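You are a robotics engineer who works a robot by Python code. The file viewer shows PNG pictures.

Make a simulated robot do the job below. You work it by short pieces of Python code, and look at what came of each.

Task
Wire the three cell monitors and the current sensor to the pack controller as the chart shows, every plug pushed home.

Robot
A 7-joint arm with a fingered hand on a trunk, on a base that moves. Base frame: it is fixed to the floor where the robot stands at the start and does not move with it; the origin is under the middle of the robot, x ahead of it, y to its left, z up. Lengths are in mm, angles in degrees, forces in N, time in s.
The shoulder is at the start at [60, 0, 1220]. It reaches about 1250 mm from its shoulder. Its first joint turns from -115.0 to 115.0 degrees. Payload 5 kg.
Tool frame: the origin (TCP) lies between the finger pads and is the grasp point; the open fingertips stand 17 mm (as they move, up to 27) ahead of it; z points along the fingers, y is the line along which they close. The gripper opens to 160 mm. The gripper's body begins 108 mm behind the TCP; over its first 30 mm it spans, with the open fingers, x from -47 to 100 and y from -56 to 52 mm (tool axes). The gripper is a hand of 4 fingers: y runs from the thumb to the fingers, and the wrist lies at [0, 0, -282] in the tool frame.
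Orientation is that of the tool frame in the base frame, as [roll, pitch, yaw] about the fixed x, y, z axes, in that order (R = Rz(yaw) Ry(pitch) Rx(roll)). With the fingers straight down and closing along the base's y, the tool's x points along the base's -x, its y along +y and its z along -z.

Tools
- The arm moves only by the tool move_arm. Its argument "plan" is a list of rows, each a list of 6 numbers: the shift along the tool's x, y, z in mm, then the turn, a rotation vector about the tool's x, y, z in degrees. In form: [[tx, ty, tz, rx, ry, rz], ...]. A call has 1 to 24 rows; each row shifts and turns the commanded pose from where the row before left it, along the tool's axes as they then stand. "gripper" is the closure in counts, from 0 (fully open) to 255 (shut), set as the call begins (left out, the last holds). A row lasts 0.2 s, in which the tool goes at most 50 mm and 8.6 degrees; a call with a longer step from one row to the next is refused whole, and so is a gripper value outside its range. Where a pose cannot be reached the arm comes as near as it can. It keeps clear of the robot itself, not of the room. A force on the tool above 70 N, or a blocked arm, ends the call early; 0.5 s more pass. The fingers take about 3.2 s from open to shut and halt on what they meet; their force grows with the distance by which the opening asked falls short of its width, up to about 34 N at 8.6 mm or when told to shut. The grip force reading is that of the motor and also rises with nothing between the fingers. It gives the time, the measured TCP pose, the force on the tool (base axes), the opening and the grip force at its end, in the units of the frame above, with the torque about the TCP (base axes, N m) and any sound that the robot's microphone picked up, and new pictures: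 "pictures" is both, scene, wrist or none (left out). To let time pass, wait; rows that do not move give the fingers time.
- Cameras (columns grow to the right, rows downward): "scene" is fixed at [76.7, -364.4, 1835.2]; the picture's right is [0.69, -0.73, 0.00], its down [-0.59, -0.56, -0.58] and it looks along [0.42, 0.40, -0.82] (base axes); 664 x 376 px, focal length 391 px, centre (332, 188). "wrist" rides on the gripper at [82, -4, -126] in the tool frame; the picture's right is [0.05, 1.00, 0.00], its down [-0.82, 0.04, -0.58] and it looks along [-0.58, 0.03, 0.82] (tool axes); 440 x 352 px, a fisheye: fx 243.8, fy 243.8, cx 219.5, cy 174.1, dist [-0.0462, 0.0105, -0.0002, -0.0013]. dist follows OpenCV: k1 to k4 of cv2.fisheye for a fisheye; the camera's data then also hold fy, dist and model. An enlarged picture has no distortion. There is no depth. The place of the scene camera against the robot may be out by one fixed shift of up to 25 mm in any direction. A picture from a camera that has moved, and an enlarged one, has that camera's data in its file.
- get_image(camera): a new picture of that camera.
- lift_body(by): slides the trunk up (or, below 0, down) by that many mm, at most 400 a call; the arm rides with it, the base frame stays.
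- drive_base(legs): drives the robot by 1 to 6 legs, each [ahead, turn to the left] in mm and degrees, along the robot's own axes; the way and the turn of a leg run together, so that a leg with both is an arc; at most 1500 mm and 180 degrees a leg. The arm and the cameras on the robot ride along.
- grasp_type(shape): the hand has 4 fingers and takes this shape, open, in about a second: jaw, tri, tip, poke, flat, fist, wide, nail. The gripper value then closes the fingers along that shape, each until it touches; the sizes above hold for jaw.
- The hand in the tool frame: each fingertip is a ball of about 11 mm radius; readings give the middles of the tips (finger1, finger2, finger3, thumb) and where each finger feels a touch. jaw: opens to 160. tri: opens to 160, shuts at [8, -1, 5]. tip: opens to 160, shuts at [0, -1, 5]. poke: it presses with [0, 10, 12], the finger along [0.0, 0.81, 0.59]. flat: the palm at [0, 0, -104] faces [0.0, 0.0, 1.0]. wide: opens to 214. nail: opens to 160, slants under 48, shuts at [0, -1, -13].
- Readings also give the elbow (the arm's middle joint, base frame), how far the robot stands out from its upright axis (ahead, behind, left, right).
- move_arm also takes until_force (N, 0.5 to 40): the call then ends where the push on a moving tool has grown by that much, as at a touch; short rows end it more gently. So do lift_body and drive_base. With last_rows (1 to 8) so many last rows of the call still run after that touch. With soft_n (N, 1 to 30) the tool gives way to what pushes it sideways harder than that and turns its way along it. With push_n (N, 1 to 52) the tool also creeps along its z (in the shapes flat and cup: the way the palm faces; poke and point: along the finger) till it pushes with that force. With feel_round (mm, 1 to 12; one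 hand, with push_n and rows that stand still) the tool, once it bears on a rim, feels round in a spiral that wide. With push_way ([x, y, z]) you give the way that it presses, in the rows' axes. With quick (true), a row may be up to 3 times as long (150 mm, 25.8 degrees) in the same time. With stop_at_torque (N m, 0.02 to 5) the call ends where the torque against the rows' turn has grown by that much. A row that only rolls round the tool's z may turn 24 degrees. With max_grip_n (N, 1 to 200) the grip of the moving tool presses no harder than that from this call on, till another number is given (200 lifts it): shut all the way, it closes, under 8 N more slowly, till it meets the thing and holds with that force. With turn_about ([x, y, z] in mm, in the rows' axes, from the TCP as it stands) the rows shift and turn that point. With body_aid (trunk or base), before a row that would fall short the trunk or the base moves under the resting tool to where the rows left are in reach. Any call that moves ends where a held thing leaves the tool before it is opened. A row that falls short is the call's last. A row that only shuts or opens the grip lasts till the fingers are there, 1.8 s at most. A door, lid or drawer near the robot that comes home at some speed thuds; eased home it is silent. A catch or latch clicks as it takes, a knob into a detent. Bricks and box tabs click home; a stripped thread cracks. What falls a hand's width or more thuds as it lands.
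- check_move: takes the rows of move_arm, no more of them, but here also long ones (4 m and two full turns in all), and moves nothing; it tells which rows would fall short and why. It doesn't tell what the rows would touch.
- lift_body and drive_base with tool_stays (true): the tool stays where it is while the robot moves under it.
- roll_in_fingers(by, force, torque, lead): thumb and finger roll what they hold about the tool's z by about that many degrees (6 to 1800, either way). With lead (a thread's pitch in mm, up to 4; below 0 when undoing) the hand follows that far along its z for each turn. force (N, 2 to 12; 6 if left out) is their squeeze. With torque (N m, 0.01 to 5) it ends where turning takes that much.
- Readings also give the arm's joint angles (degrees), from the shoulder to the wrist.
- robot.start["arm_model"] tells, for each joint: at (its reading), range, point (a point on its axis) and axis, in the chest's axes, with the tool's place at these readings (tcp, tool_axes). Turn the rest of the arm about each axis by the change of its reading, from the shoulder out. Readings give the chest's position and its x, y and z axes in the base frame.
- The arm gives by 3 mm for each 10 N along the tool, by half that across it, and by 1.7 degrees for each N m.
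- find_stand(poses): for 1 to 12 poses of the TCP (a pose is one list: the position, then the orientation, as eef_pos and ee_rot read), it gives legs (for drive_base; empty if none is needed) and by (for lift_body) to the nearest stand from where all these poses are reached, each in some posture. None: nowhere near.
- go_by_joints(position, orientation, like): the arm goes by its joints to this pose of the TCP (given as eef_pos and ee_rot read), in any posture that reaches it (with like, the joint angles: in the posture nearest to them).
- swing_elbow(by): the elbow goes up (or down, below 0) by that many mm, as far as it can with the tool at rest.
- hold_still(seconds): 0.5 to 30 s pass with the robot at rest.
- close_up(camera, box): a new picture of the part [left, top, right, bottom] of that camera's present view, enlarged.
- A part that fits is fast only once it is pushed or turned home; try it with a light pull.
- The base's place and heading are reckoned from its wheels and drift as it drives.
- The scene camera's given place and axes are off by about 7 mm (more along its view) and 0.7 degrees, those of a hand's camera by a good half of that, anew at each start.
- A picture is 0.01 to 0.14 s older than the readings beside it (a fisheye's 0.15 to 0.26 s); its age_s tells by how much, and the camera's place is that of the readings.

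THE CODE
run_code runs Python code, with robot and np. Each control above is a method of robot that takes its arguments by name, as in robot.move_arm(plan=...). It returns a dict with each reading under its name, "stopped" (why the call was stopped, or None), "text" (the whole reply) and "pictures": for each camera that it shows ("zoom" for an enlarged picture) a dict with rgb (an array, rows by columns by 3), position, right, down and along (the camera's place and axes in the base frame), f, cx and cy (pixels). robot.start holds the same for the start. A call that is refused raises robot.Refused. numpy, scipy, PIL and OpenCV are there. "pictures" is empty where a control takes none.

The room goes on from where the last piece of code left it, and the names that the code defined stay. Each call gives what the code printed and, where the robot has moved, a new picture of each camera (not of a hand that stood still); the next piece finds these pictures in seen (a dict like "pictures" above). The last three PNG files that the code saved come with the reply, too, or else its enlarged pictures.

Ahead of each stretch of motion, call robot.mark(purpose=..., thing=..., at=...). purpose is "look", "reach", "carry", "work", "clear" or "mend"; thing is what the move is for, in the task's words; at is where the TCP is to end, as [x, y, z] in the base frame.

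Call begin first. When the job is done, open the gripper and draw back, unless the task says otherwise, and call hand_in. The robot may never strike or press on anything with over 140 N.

Request:
begin()

```text
The code runs in /workdir/runs/start0.
time: 0.0
eef_pos: [300.7, 563.0, 1135.1]
ee_rot: [180.0, 0.0, 180.0]
ft_force: [-0.4, -0.4, 0.0]
moment: [0.0, 0.03, 0.02]
width: 160.0
gripper_force: 0.1
shape: jaw
fingertips: [[29.3, 90.2, 6.2], [-0.3, 90.2, 6.7], [-29.3, 89.9, 6.0], [-0.1, -92.5, 4.1]]
joint angles: [-52.6, 22.4, 17.6, 106.6, -8.4, 52.3, -15.9]
elbow: [188.1, 187.0, 1666.5]
trunk travel left (down, up): [-575.0, 415.0]
robot x, y, heading: [0.0, -1.3, -0.1]
stands out: [357.0, 310.0, 666.0, 350.0]
chest position: [-0.0, 0.4, 1220.2]
chest axes: [[1.0, 0.0, 0.0], [0.0, 1.0, -0.0003], [0.0, 0.0003, 1.0]]
at 0 s; pictures: scene, wrist
```

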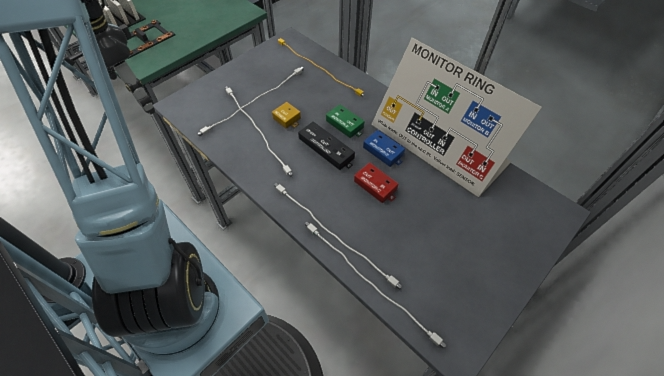

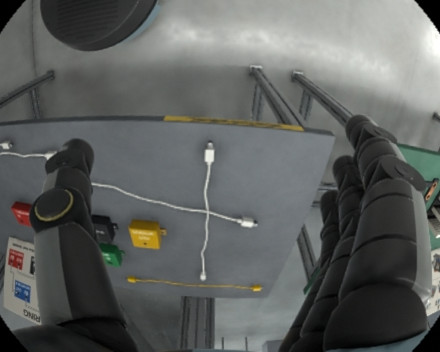

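```python
from PIL import Image
import cv2, json
print({k:v for k,v in robot.start.items() if k not in('pictures','text')})
for c,p in robot.start['pictures'].items():
    print(c,{k:v for k,v in p.items() if k!='rgb'})
Z={}
def cu(name,box,cam='scene',save=True):
    r=robot.close_up(camera=cam,box=box)
    p=r['pictures']['zoom']; Z[name]=p
    if save: Image.fromarray(p['rgb']).save(name+'.png')
    print(name,p['rgb'].shape,{k:v for k,v in p.items() if k!='rgb'})
    return p
cu('chart',[365,30,555,205])
cu('boxes',[260,90,420,210])
cu('left',[180,25,380,190])
```

```text
{'stopped': None, 'time': 0.0, 'eef_pos': [300.7, 563.0, 1135.1], 'ee_rot': [180.0, 0.0, 180.0], 'ft_force': [-0.4, -0.4, 0.0], 'moment': [0.0, 0.03, 0.02], 'width': 160.0, 'gripper_force': 0.1, 'shape': 'jaw', 'fingertips': [[29.3, 90.2, 6.2], [-0.3, 90.2, 6.7], [-29.3, 89.9, 6.0], [-0.1, -92.5, 4.1]], 'joint angles': [-52.6, 22.4, 17.6, 106.6, -8.4, 52.3, -15.9], 'elbow': [188.1, 187.0, 1666.5], 'trunk travel left (down, up)': [-575.0, 415.0], 'robot x, y, heading': [0.0, -1.3, -0.1], 'stands out': [357.0, 310.0, 666.0, 350.0], 'chest position': [-0.0, 0.4, 1220.2], 'chest axes': [[1.0, 0.0, 0.0], [0.0, 1.0, -0.0003], [0.0, 0.0003, 1.0]], 'arm_model': {'at': [-52.6, 22.36, 17.61, 106.61, -8.36, 52.27, -15.9], 'range': [[-112.0, 112.0], [-18.0, 155.0], [-147.0, 147.0], [2.0, 147.0], [-164.0, 164.0], [-115.0, 115.0], [-172.0, 172.0]], 'point': [[60.0, -0.3, -99.9], [60.0, -0.3, 0.1], [94.6, 44.9, 138.6], [188.0, 188.6, 446.1], [233.2, 324.2, 389.8], [301.1, 562.7, 198.1], [301.1, 562.7, 128.1]], 'axis': [[0.0, 0.0003, -1.0], [-0.7944, 0.6074, 0.0001], [0.231, 0.302, 0.9249], [-0.9271, 0.3566, 0.1152], [0.2167, 0.7609, -0.6116], [-0.9617, 0.274, 0.0002], [0.0, 0.0005, -1.0]], 'slides': [False, False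, False, False, False, False, False], 'tcp': [301.1, 562.8, -83.6], 'tool_axes': [[-1.0, 0.0, 0.0], [0.0, 1.0, 0.0005], [0.0, 0.0005, -1.0]]}}
scene {'position': array([  76.7, -364.4, 1835.2]), 'right': array([ 0.6871, -0.7265,  0.    ]), 'down': array([-0.5934, -0.5612, -0.5769]), 'along': array([ 0.4192,  0.3964, -0.8168]), 'f': 391.4, 'cx': 332.0, 'cy': 188.0, 'age_s': 0.021}
wrist {'position': array([ 219.3,  557.9, 1261.6]), 'right': array([-5.050e-02,  9.988e-01, -3.000e-04]), 'down': array([0.8159, 0.0415, 0.5768]), 'along': array([ 0.5761,  0.0289, -0.8168]), 'f': 243.8, 'cx': 219.5, 'cy': 174.1, 'fy': 243.8, 'dist': array([-0.0462,  0.0105, -0.0002, -0.0013]), 'model': 'fisheye', 'age_s': 0.238}
chart (376, 664, 3) {'position': array([  76.7, -364.4, 1835.2]), 'right': array([ 0.6871, -0.7265,  0.    ]), 'down': array([-0.5934, -0.5612, -0.5769]), 'along': array([ 0.4192,  0.3964, -0.8168]), 'f': 840.9, 'cx': 57.0, 'cy': 339.5, 'age_s': 0.021}
boxes (376, 664, 3) {'position': array([  76.7, -364.4, 1835.2]), 'right': array([ 0.6871, -0.7265,  0.    ]), 'down': array([-0.5934, -0.5612, -0.5769]), 'along': array([ 0.4192,  0.3964, -0.8168]), 'f': 1226.3, 'cx': 306.9, 'cy': 307.1, 'age_s': 0.021}
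left (376, 664, 3) {'position': array([  76.7, -364.4, 1835.2]), 'right': array([ 0.6871, -0.7265,  0.    ]), 'down': array([-0.5934, -0.5612, -0.5769]), 'along': array([ 0.4192,  0.3964, -0.8168]), 'f': 891.9, 'cx': 450.5, 'cy': 371.4, 'age_s': 0.021}
at 0 s; pictures: chart.png, boxes.png, left.png
```

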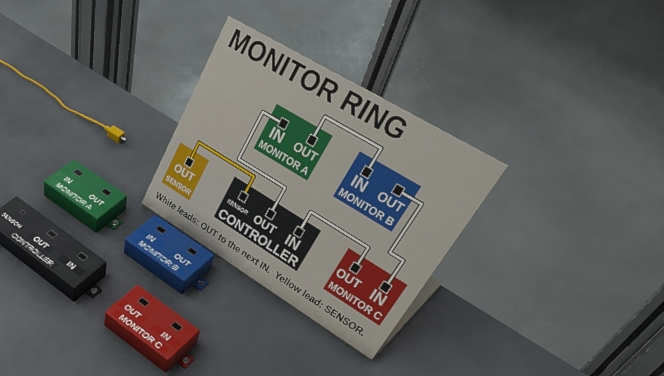

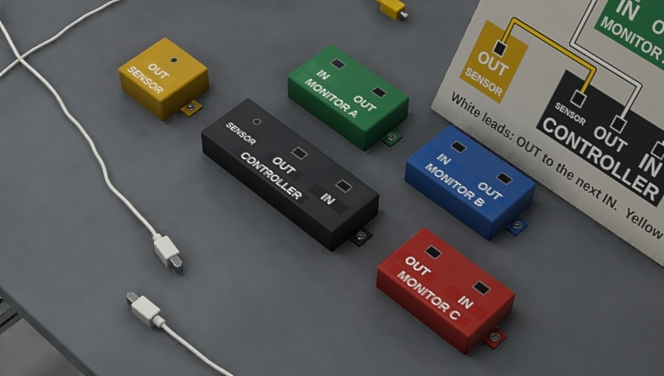

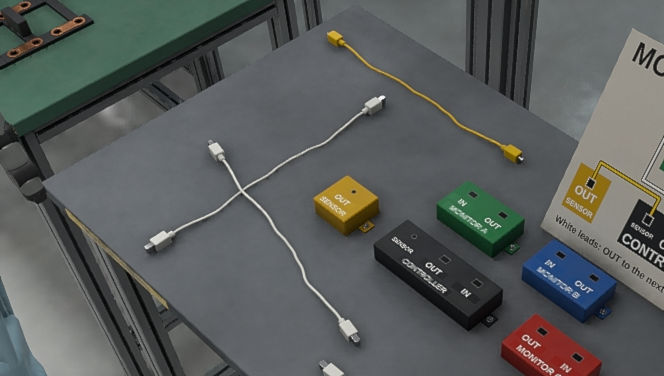

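```python
def cuc(name,u,v,w=110,cam='scene',up=2):
    h=w*376/664 if cam=='scene' else w*352/440
    p=robot.close_up(camera=cam,box=[u-w/2,v-h/2,u+w/2,v+h/2])['pictures']['zoom']; Z[name]=p
    im=Image.fromarray(p['rgb']); im=im.resize((im.width*up,im.height*up),Image.LANCZOS); im.save(name+'.png')
    print(name,p['rgb'].shape,p['f'],p['cx'],p['cy'])
    return p
cuc('b1',318,128); cuc('b2',365,168); cuc('p1',292,195)
```

```text
b1 (376, 664, 3) 2362.5 416.5 550.2
b2 (376, 664, 3) 2362.5 132.8 308.7
p1 (376, 664, 3) 2362.5 573.5 145.7
at 0 s; pictures: b1.png, b2.png, p1.png
```

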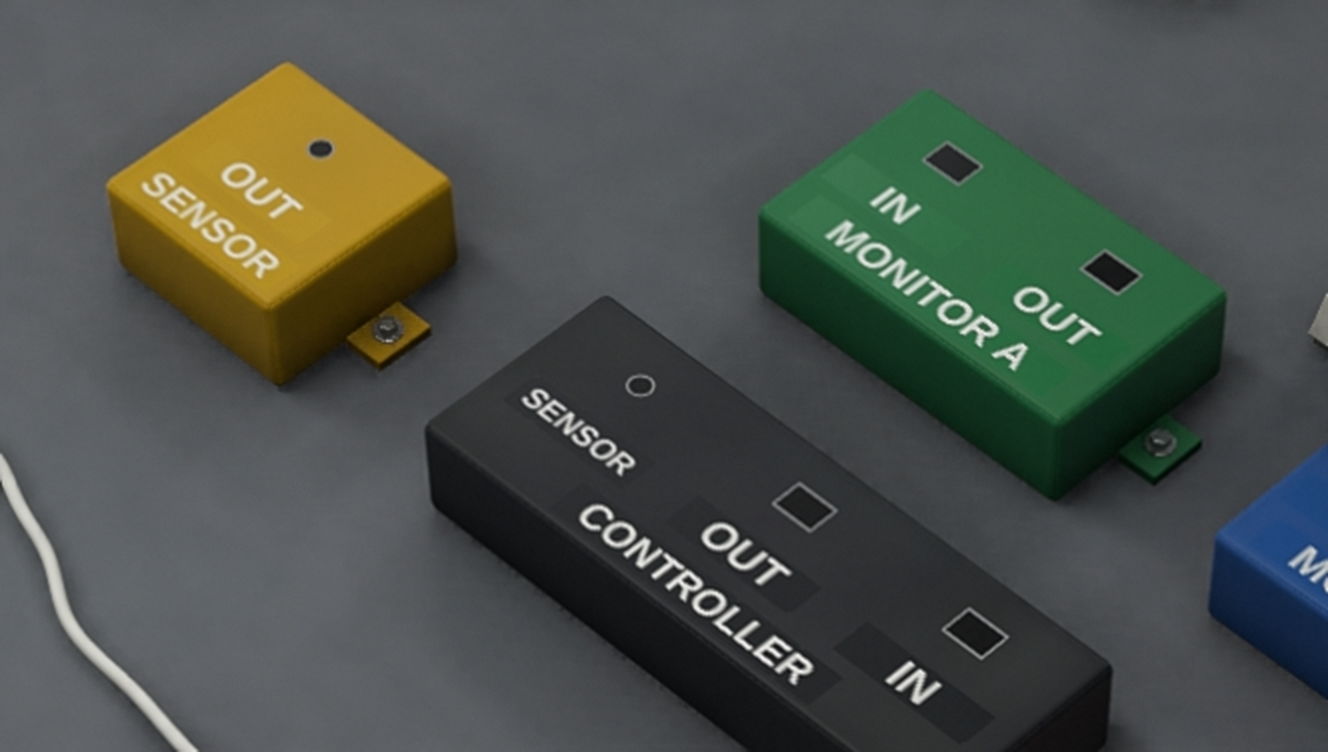

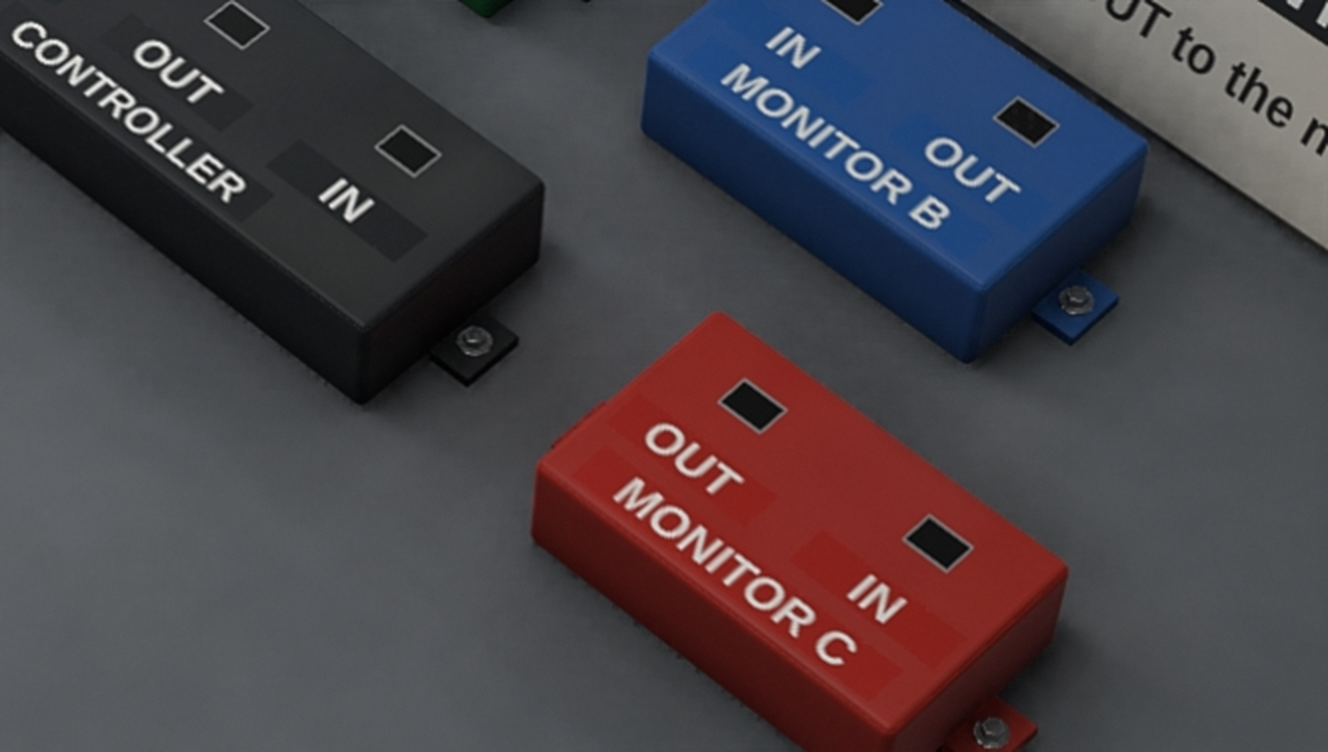

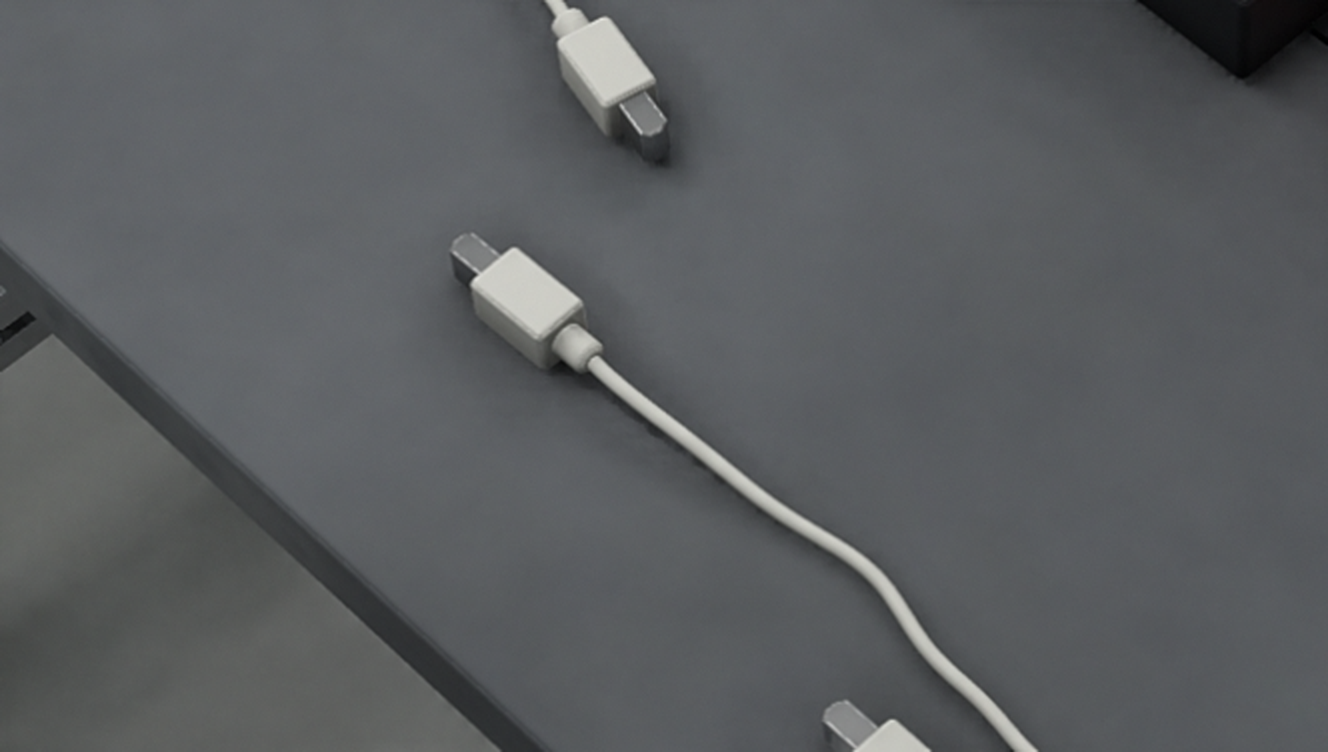

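```python
cuc('p2',395,283,70); cuc('p3',437,339,70); cuc('p4',311,228,70)
```

```text
p2 (376, 664, 3) 3712.5 -265.6 -713.1
p3 (376, 664, 3) 3712.5 -664.0 -1244.3
p4 (376, 664, 3) 3712.5 531.2 -191.4
at 0 s; pictures: p2.png, p3.png, p4.png
```

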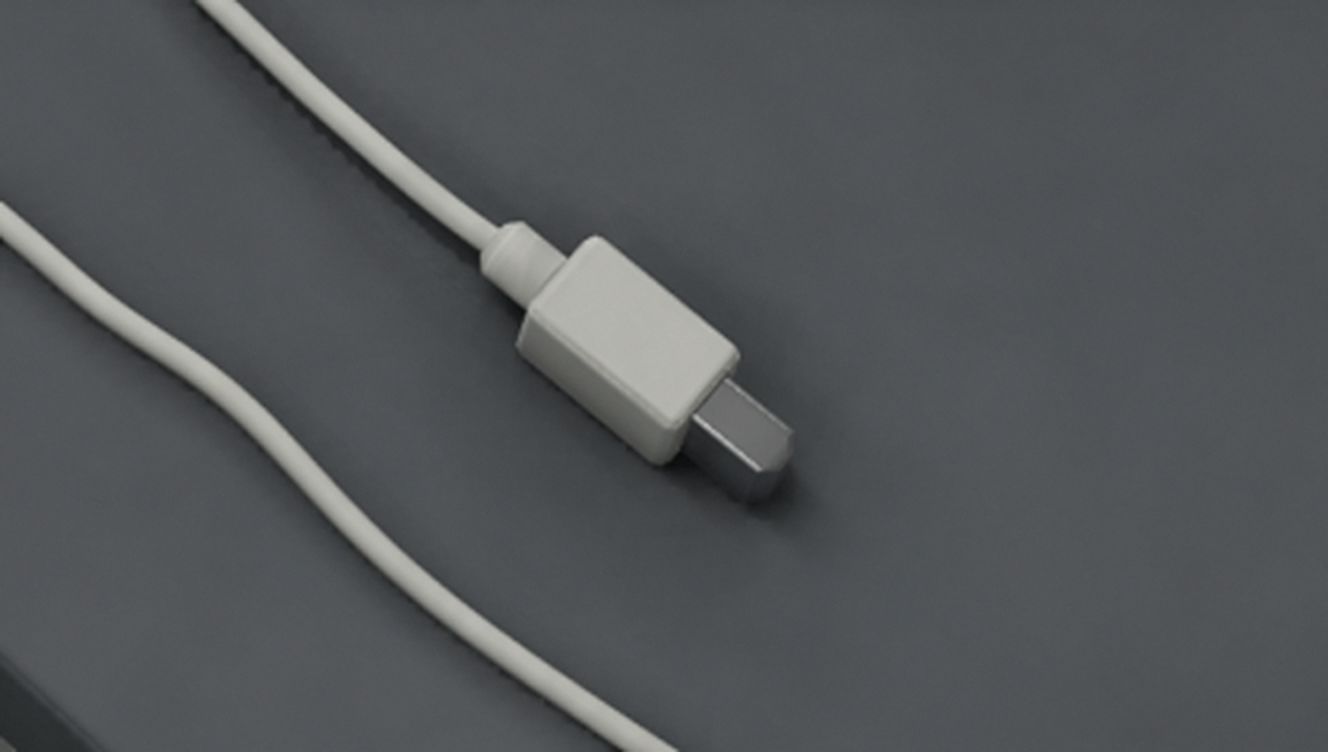

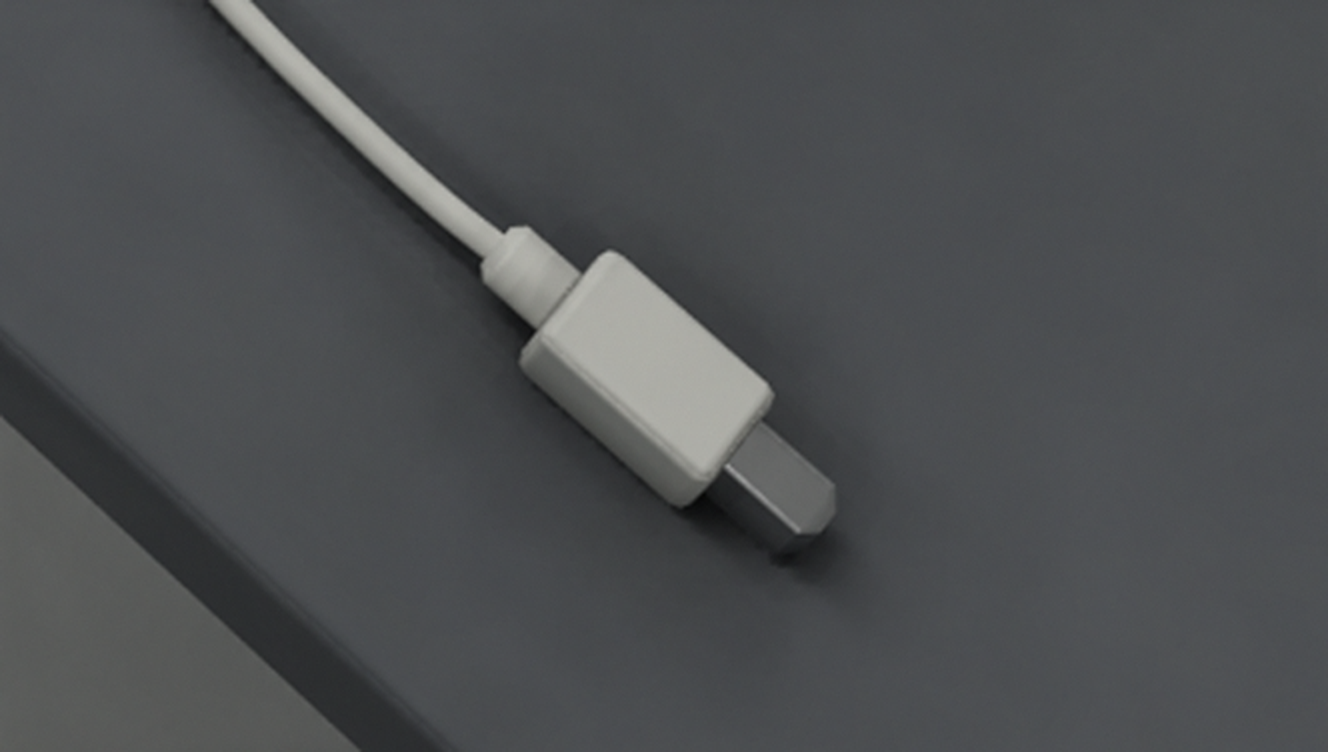

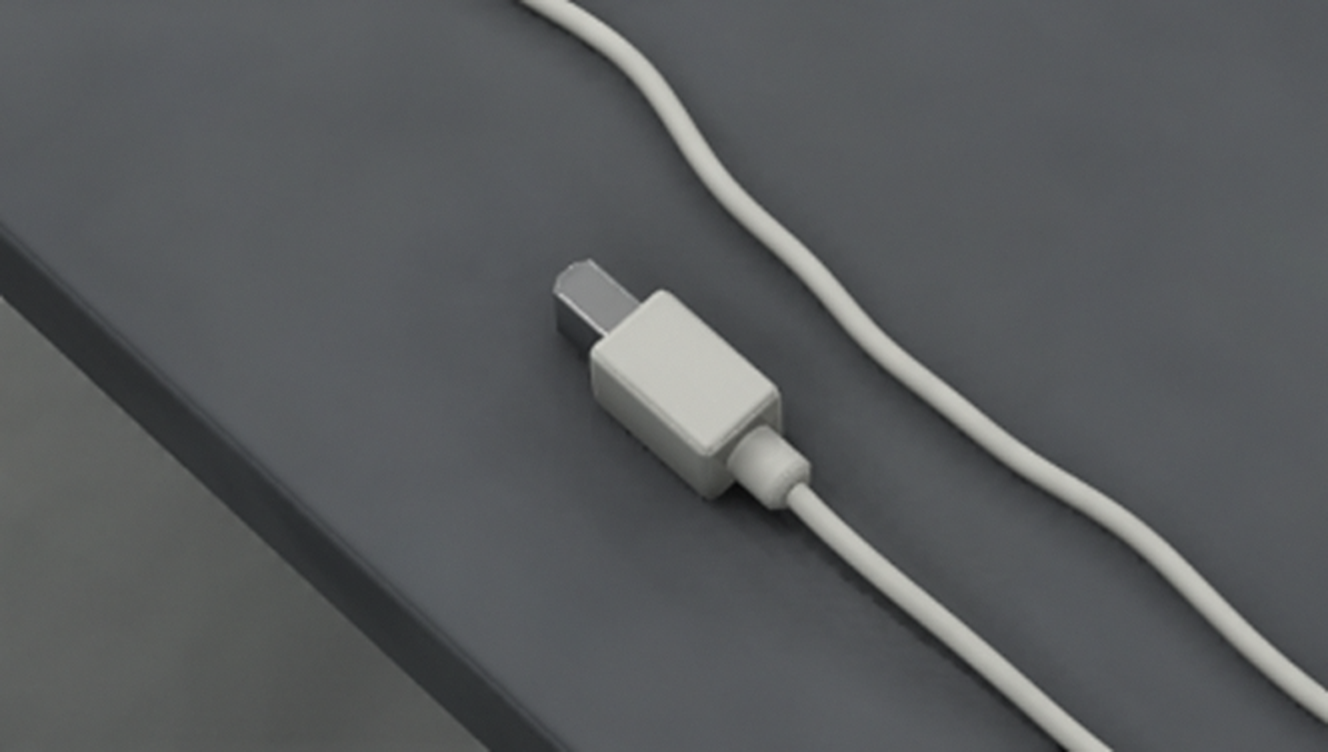

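```python
cuc('w1',210,155,70,'wrist'); cuc('w2',245,222,70,'wrist'); cuc('w3',145,255,100,'wrist')
```

```text
w1 (440, 440, 3) 1496.4 280.2 340.6
w2 (440, 440, 3) 1444.8 58.1 -78.9
w3 (440, 440, 3) 819.0 523.1 -103.9
at 0 s; pictures: w1.png, w2.png, w3.png
```

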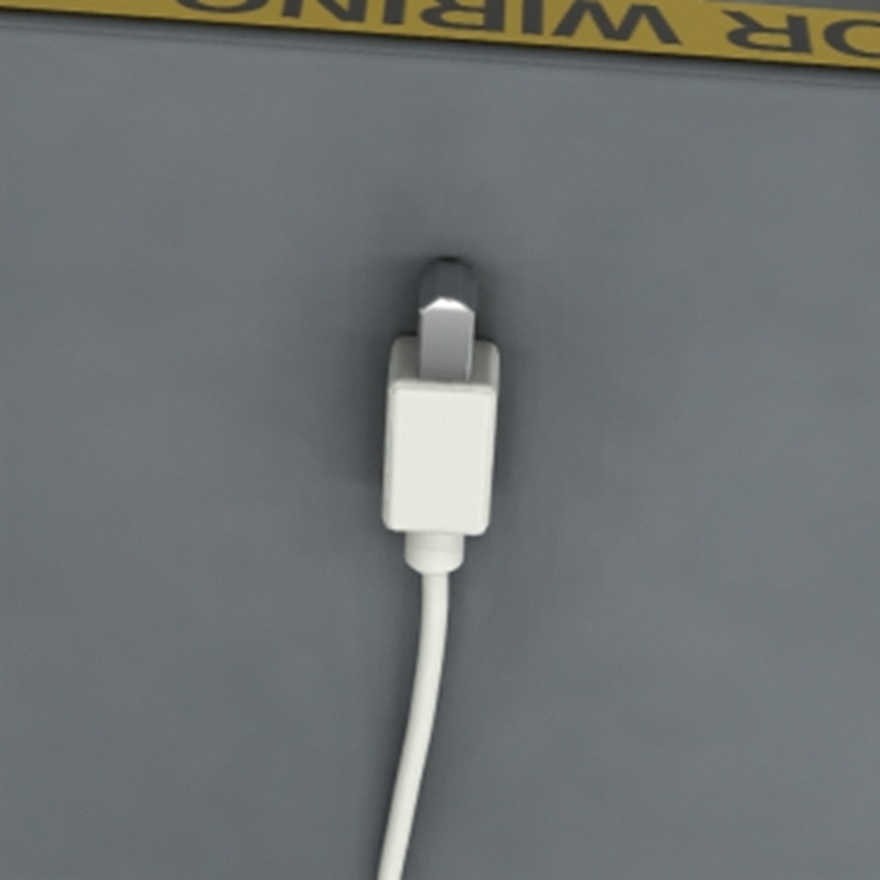

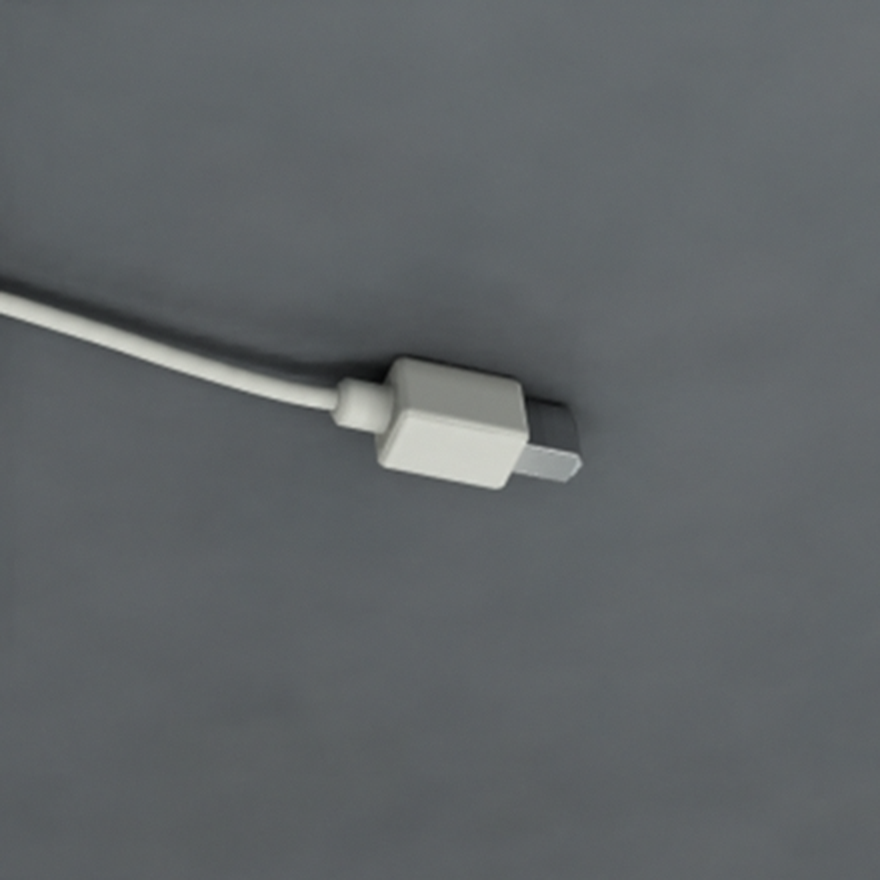

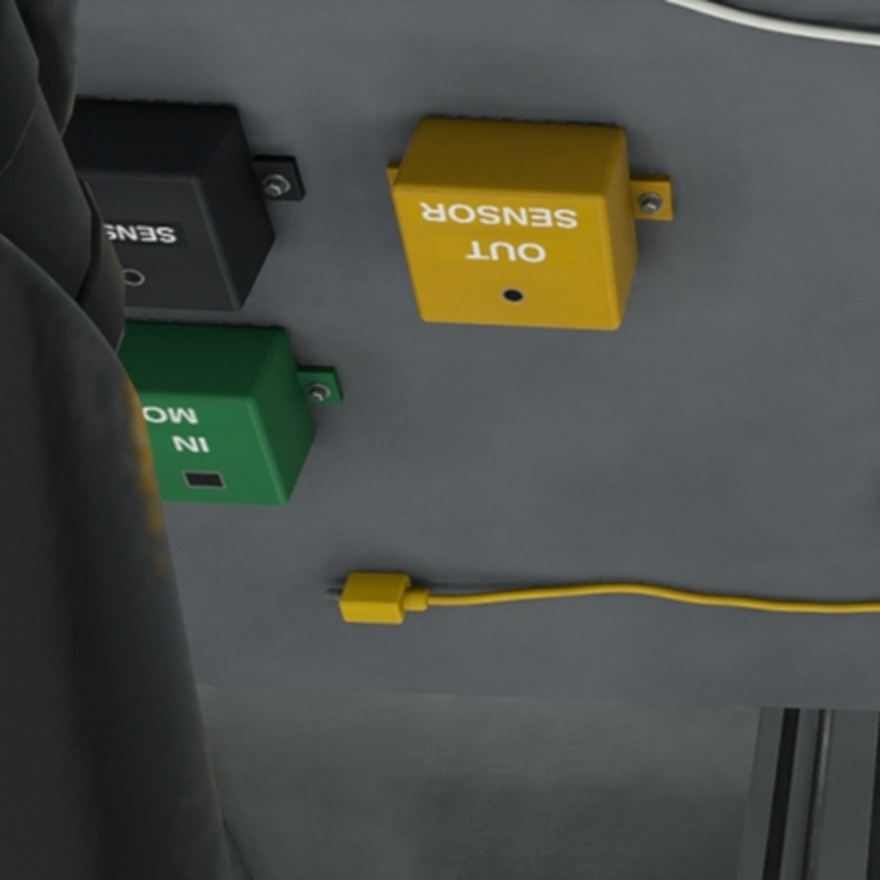

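```python
cuc('s1',217,111,110); cuc('s2',292,58,110); cuc('s3',355,88,70)
```

```text
s1 (376, 664, 3) 2362.5 1026.2 652.8
s2 (376, 664, 3) 2362.5 573.5 972.7
s3 (376, 664, 3) 3712.5 113.8 1136.6
at 0 s; pictures: s1.png, s2.png, s3.png
```

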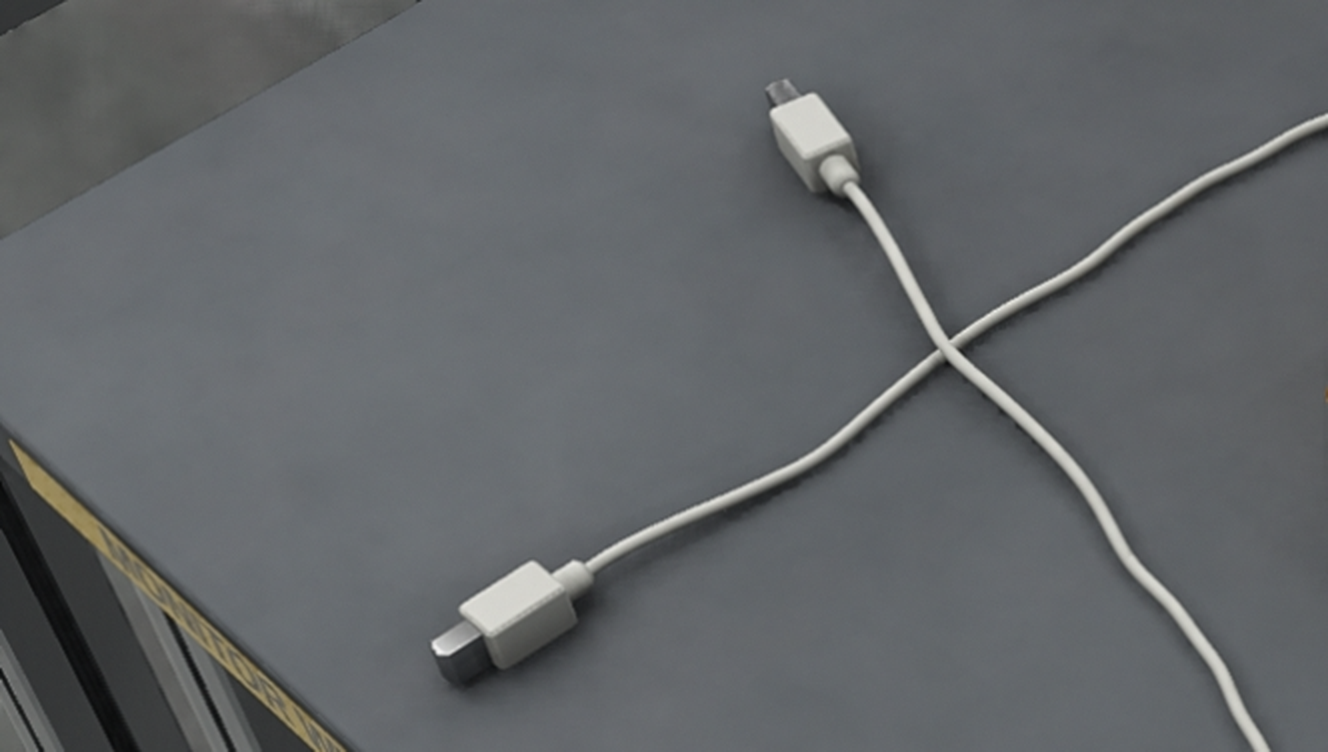

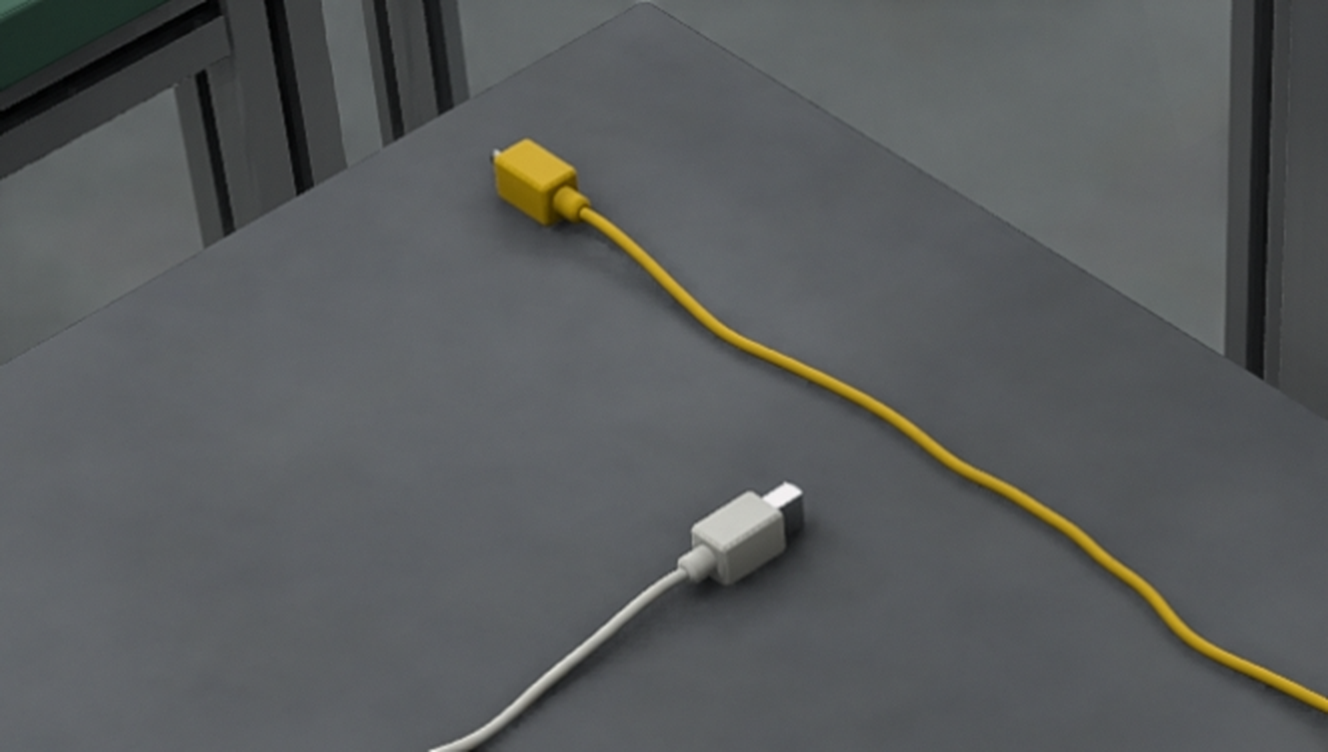

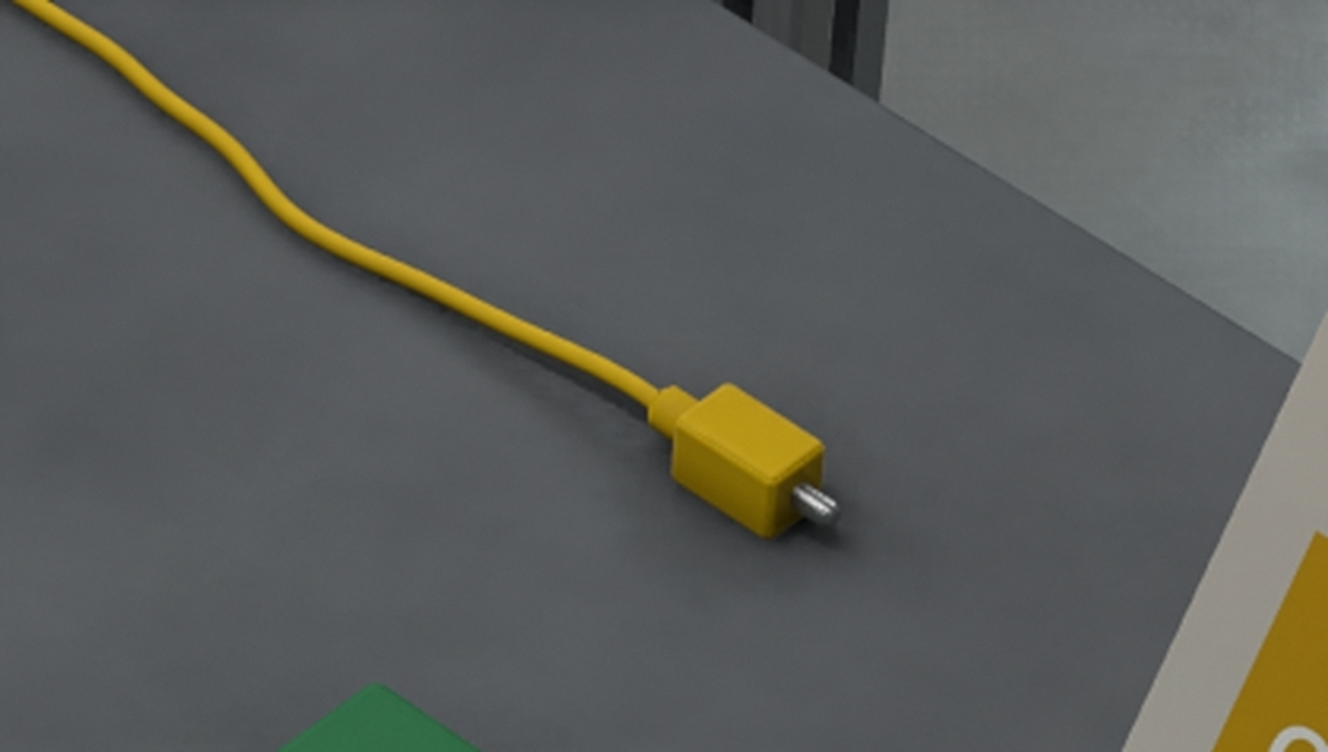

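```python
cuc('w4',228,280,80,'wrist'); cuc('w5',235,125,150,'wrist'); cuc('w6',28,185,80,'wrist')
```

```text
w4 (440, 440, 3) 1157.1 171.8 -343.0
w5 (440, 440, 3) 629.3 170.6 367.3
Traceback (most recent call last):
  File "code6", line 1, in <module>
    cuc('w4',228,280,80,'wrist'); cuc('w5',235,125,150,'wrist'); cuc('w6',28,185,80,'wrist')
                                                                 ~~~^^^^^^^^^^^^^^^^^^^^^^^^
  File "code2", line 3, in cuc
    p=robot.close_up(camera=cam,box=[u-w/2,v-h/2,u+w/2,v+h/2])['pictures']['zoom']; Z[name]=p
      ~~~~~~~~~~~~~~^^^^^^^^^^^^^^^^^^^^^^^^^^^^^^^^^^^^^^^^^^
Refused: -12.0 is not a number from 0 to 440
at 0 s; pictures: w4.png, w5.png
```

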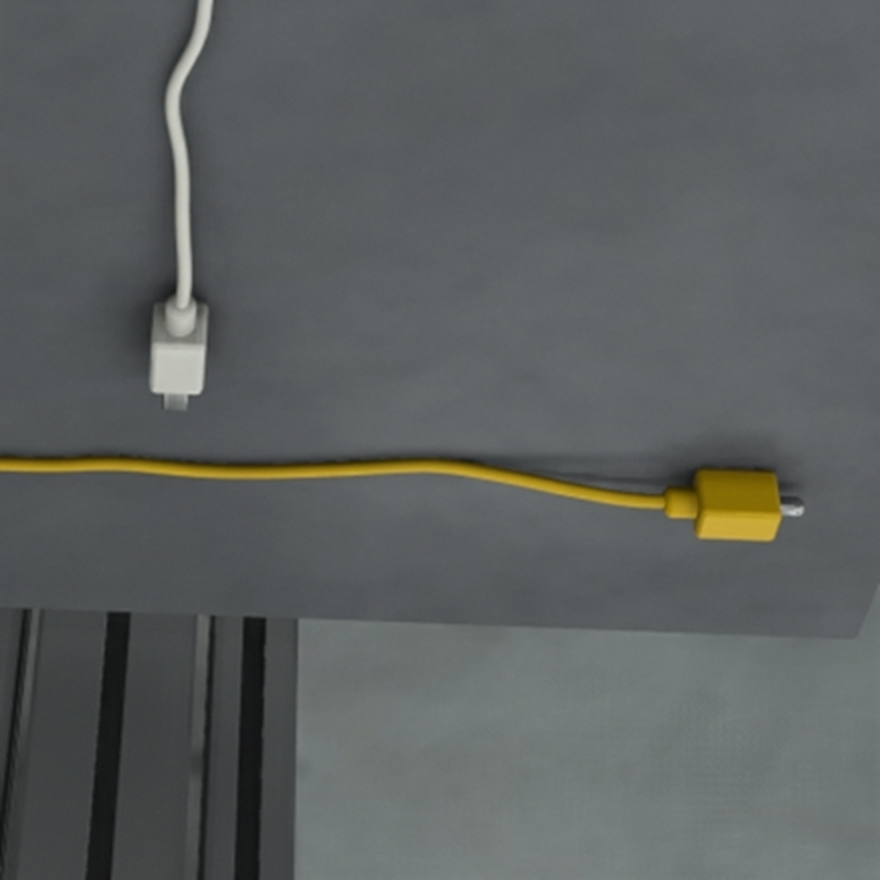

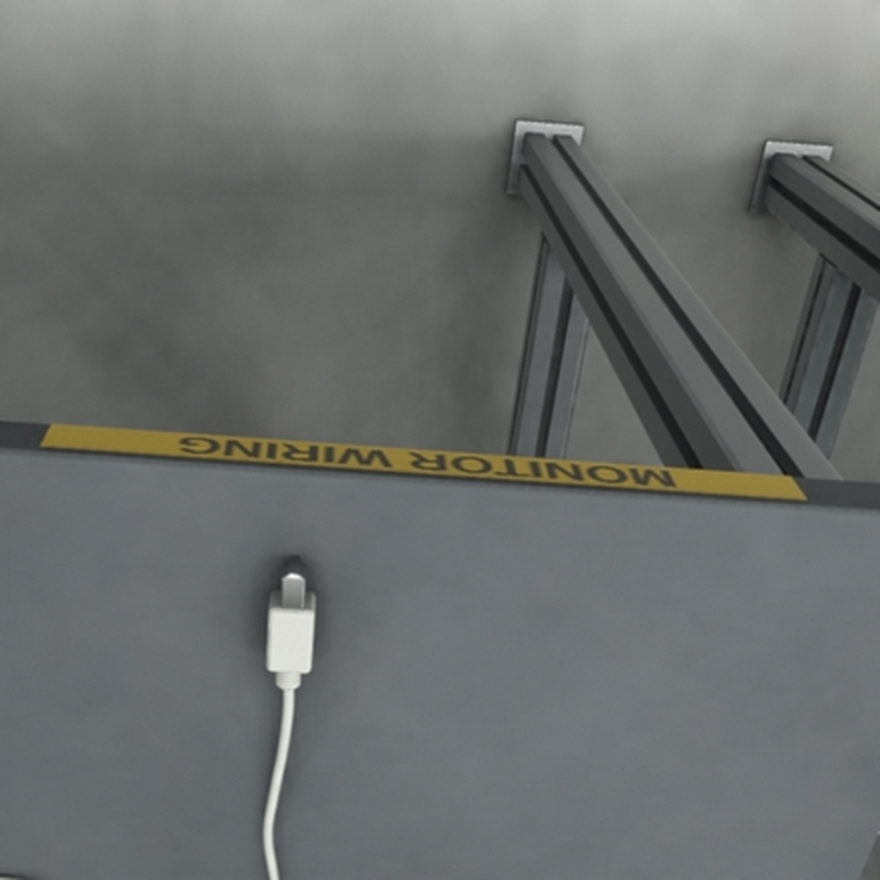

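```python
from scipy.spatial.transform import Rotation as Rot
from scipy.optimize import least_squares
np.set_printoptions(precision=2,suppress=True,linewidth=150)
def ray(p,u,v,up=2):
    if isinstance(p,str): p=Z[p]
    d=np.array(p['along'])+np.array(p['right'])*(u/up-p['cx'])/p['f']+np.array(p['down'])*(v/up-p['cy'])/p['f']
    return np.array(p['position'],float),d/np.linalg.norm(d)
def tri(rs):
    A=np.zeros((3,3));b=np.zeros(3)
    for o,d in rs:
        M=np.eye(3)-np.outer(d,d);A+=M;b+=M@o
    x=np.linalg.solve(A,b)
    return x,[np.linalg.norm(np.cross(x-o,d)) for o,d in rs]
def onz(r,z):
    o,d=r; return o+d*(z-o[2])/d[2]
for n in ['w1','w2','w3','w4']: print({k:v for k,v in Z[n].items() if k!='rgb'})
C=[('sens',('b1',320,148),('w3',513,295)),('Ain',('b1',951,163),('w3',204,480)),('Csens',('b1',640,385),('w3',133,278)),
('plugN top',('s1',511,597),('w1',440,457)),('plugL top',('s1',810,126),('w2',452,452)),('plugF top',('s2',737,519),('w4',178,368)),
('Yfar top',('s2',536,163),('w4',738,526)),('Ynear top',('s3',749,431),('w3',372,609)),
('senscorner',('b1',107,185),('w3',602,193)),('senscorner2',('b1',272,306),('w3',393,186)),('senscorner3',('b1',452,183),('w3',421,322)),('senscorner4',('b1',288,62),('w3',619,330)),
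('sensbot',('b1',280,383),('w3',425,117)),('sensbot2',('b1',120,264),('w3',624,124)),('tablecorner',('s2',645,0),('w4',860,637))]
for n,a,b in C:
    print(n,*tri([ray(*a),ray(*b)]))
```

```text
{'position': array([ 219.3,  557.9, 1261.6]), 'right': array([-0.05,  1.  , -0.  ]), 'down': array([0.82, 0.04, 0.58]), 'along': array([ 0.58,  0.03, -0.82]), 'f': 1496.4, 'cx': 280.2, 'cy': 340.6, 'age_s': 0.238}
{'position': array([ 219.3,  557.9, 1261.6]), 'right': array([-0.05,  1.  , -0.  ]), 'down': array([0.82, 0.04, 0.58]), 'along': array([ 0.58,  0.03, -0.82]), 'f': 1444.8, 'cx': 58.1, 'cy': -78.9, 'age_s': 0.238}
{'position': array([ 219.3,  557.9, 1261.6]), 'right': array([-0.05,  1.  , -0.  ]), 'down': array([0.82, 0.04, 0.58]), 'along': array([ 0.58,  0.03, -0.82]), 'f': 819.0, 'cx': 523.1, 'cy': -103.9, 'age_s': 0.238}
{'position': array([ 219.3,  557.9, 1261.6]), 'right': array([-0.05,  1.  , -0.  ]), 'down': array([0.82, 0.04, 0.58]), 'along': array([ 0.58,  0.03, -0.82]), 'f': 1157.1, 'cx': 171.8, 'cy': -343.0, 'age_s': 0.238}
sens [681.81 404.53 915.39] [np.float64(4.0121072145335495), np.float64(4.012107214533477)]
Ain [798.47 274.17 914.01] [np.float64(4.2345430752747975), np.float64(4.234543075274821)]
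Csens [680.9  278.97 913.32] [np.float64(3.2553371241087947), np.float64(3.2553371241086793)]
plugN top [438.11 552.18 901.12] [np.float64(1.8266375177401968), np.float64(1.8266375177399952)]
plugL top [608.46 639.4  902.6 ] [np.float64(4.180319029750743), np.float64(4.180319029750896)]
plugF top [854.75 544.77 898.35] [np.float64(6.470674130370928), np.float64(6.470674130371063)]
Yfar top [932.27 719.19 900.68] [np.float64(8.001397312270374), np.float64(8.001397312270603)]
Ynear top [927.19 306.42 894.86] [np.float64(6.130678938079462), np.float64(6.130678938079667)]
senscorner [632.81 438.59 912.96] [np.float64(4.186722182292289), np.float64(4.186722182292483)]
senscorner2 [633.4  372.41 912.1 ] [np.float64(3.855033600518846), np.float64(3.8550336005185835)]
senscorner3 [699.62 370.38 913.24] [np.float64(3.3192699907448793), np.float64(3.3192699907447576)]
senscorner4 [700.33 437.51 914.06] [np.float64(3.895589441326751), np.float64(3.8955894413269143)]
sensbot [633.21 373.27 882.31] [np.float64(3.5975175892879747), np.float64(3.597517589287583)]
sensbot2 [633.   439.08 882.79] [np.float64(3.8402810396508738), np.float64(3.8402810396508613)]
tablecorner [1036.37  779.57  884.12] [np.float64(8.701135078960098), np.float64(8.701135078960007)]
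at 0 s; pictures: none, as the robot has not moved
```

```python
S0=robot.start['pictures']['scene']; Z['S0']=S0
socks={'S':('b1',320,148),'Ain':('b1',951,163),'Aout':('b1',1111,272),'Cs':('b1',640,385),'Kout':('b1',804,507),'Kin':('b1',975,633),
'Bin':('boxes',458*2,146.5*2),'Bout':('b2',1026,121),'Cout':('b2',753,405),'Cin':('b2',938,543)}
for k,a in socks.items(): print(k,onz(ray(*a),913))
for c in [(773,502),(801,482),(836,511),(808,532)]: print(onz(ray('b1',*c),913))
print('plug p3 top');
for c in [(610,249),(778,394),(703,478),(536,332)]: print(onz(ray('p3',*c),899))
print('tip');
for c in [(763,420),(724,464),(835,485),(798,532),(833,512),(820,529)]: print(onz(ray('p3',*c),896.5))
plugs={'N':('s1',511,597),'L':('s1',810,126),'F':('s2',737,519),'Yf':('s2',536,163),'Yn':('s3',749,431),'M':('p1',607,61),'P1':('p1',527,292),'P2':('p2',635,330),'Q1':('p4',686,370),'Q2':('p3',656,363)}
for k,a in plugs.items(): print(k,onz(ray(*a),899))
print('chart')
for c in [(143,203),(374,360),(440,287)]: print(onz(ray('chart',*c,up=1),882))
print('table')
for c in [(153,103),(292,27),(587,208)]: print(onz(ray('S0',*c,up=1),882))
# top-down view
def topview(p,z,x0=350,x1=1100,y0=-600,y1=850,s=0.8):
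    ys=np.arange(y1,y0,-1/s); xs=np.arange(x1,x0,-1/s)
    Y,X=np.meshgrid(ys,xs); P=np.stack([X,Y,np.full_like(X,z)],-1)-p['position']
    u=P@p['right']/(P@p['along'])*p['f']+p['cx']-.5; v=P@p['down']/(P@p['along'])*p['f']+p['cy']-.5
    return cv2.remap(p['rgb'],u.astype('f4'),v.astype('f4'),cv2.INTER_CUBIC)
im=topview(S0,890)
for x in range(400,1100,100): cv2.line(im,(0,int((1100-x)*.8)),(im.shape[1],int((1100-x)*.8)),(0,255,255),1); cv2.putText(im,str(x),(0,int((1100-x)*.8)),0,.4,(255,255,0))
for y in range(-500,850,100): cv2.line(im,(int((850-y)*.8),0),(int((850-y)*.8),im.shape[0]),(0,255,255),1); cv2.putText(im,str(y),(int((850-y)*.8),12),0,.4,(255,255,0))
Image.fromarray(im).save('top.png')
```

```text
S [687.81 410.2  913.  ]
Ain [804.23 278.45 913.  ]
Aout [803.04 218.11 913.  ]
Cs [684.77 281.68 913.  ]
Kout [683.17 219.56 913.  ]
Kin [681.86 157.65 913.  ]
Bin [800.25 108.84 913.  ]
Bout [798.81  48.34 913.  ]
Cout [679.26  39.86 913.  ]
Cin [677.62 -19.77 913.  ]
[678.85 226.68 913.  ]
[689.03 226.23 913.  ]
[687.91 212.5  913.  ]
[677.53 212.75 913.  ]
plug p3 top
[ 422.04 -364.53  899.  ]
[ 421.86 -389.17  899.  ]
[ 407.5  -388.13  899.  ]
[ 407.7  -363.65  899.  ]
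tip
[ 418.99 -389.64  896.5 ]
[ 411.48 -389.11  896.5 ]
[ 418.66 -400.23  896.5 ]
[ 411.06 -400.04  896.5 ]
[ 415.88 -401.8   896.5 ]
[ 413.16 -401.77  896.5 ]
N [440.84 555.49 899.  ]
L [614.78 647.99 899.  ]
F [861.5  551.72 899.  ]
Yf [942.62 732.53 899.  ]
Yn [930.92 309.08 899.  ]
M [515.45 237.2  899.  ]
P1 [453.72 199.08 899.  ]
P2 [ 456.55 -217.52  899.  ]
Q1 [423.47  38.12 899.  ]
Q2 [ 414.71 -376.35  899.  ]
chart
[848.84 180.24 882.  ]
[ 838.19 -239.53  882.  ]
[1015.76 -241.65  882.  ]
table
[399.02 807.99 882.  ]
[1052.23  789.47  882.  ]
[1018.92 -483.34  882.  ]
at 0 s; pictures: top.png
```

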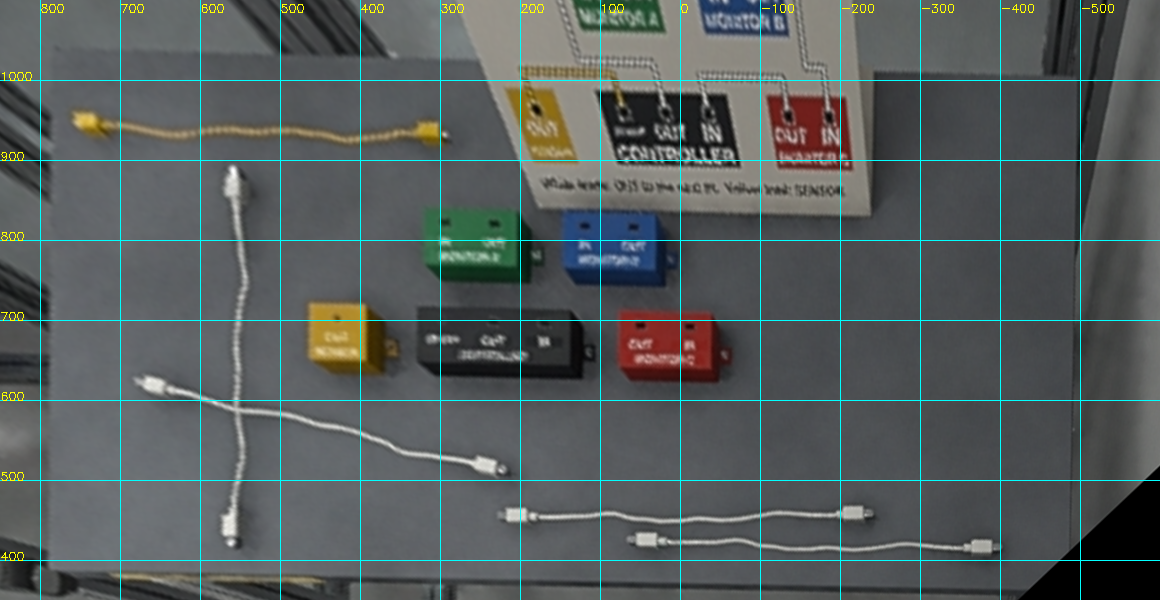

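```python
robot.mark(purpose='reach',thing='plug of the first white lead',at=[515,237,895])
r=robot.grasp_type(shape='tip'); print(r['text'])
```

```text
time: 0.9
eef_pos: [300.7, 563.1, 1135.1]
ee_rot: [180.0, 0.0, 180.0]
ft_force: [-0.7, 0.5, -0.7]
moment: [-0.02, 0.0, 0.01]
width: 160.0
gripper_force: 0.2
shape: tip
fingertips: [[29.7, 123.4, -13.8], [-0.3, 90.2, 6.7], [-29.5, 123.7, -13.6], [0.7, -93.0, 4.7]]
joint angles: [-52.6, 22.4, 17.6, 106.6, -8.4, 52.3, -15.9]
elbow: [188.1, 187.0, 1666.5]
trunk travel left (down, up): [-575.0, 415.0]
robot x, y, heading: [0.0, -1.3, -0.1]
stands out: [357.0, 310.0, 703.0, 350.0]
chest position: [-0.0, 0.5, 1220.2]
chest axes: [[1.0, 0.0, 0.0], [0.0, 1.0, -0.0003], [0.0, 0.0003, 1.0]]
at 1 s; pictures: scene, wrist
```

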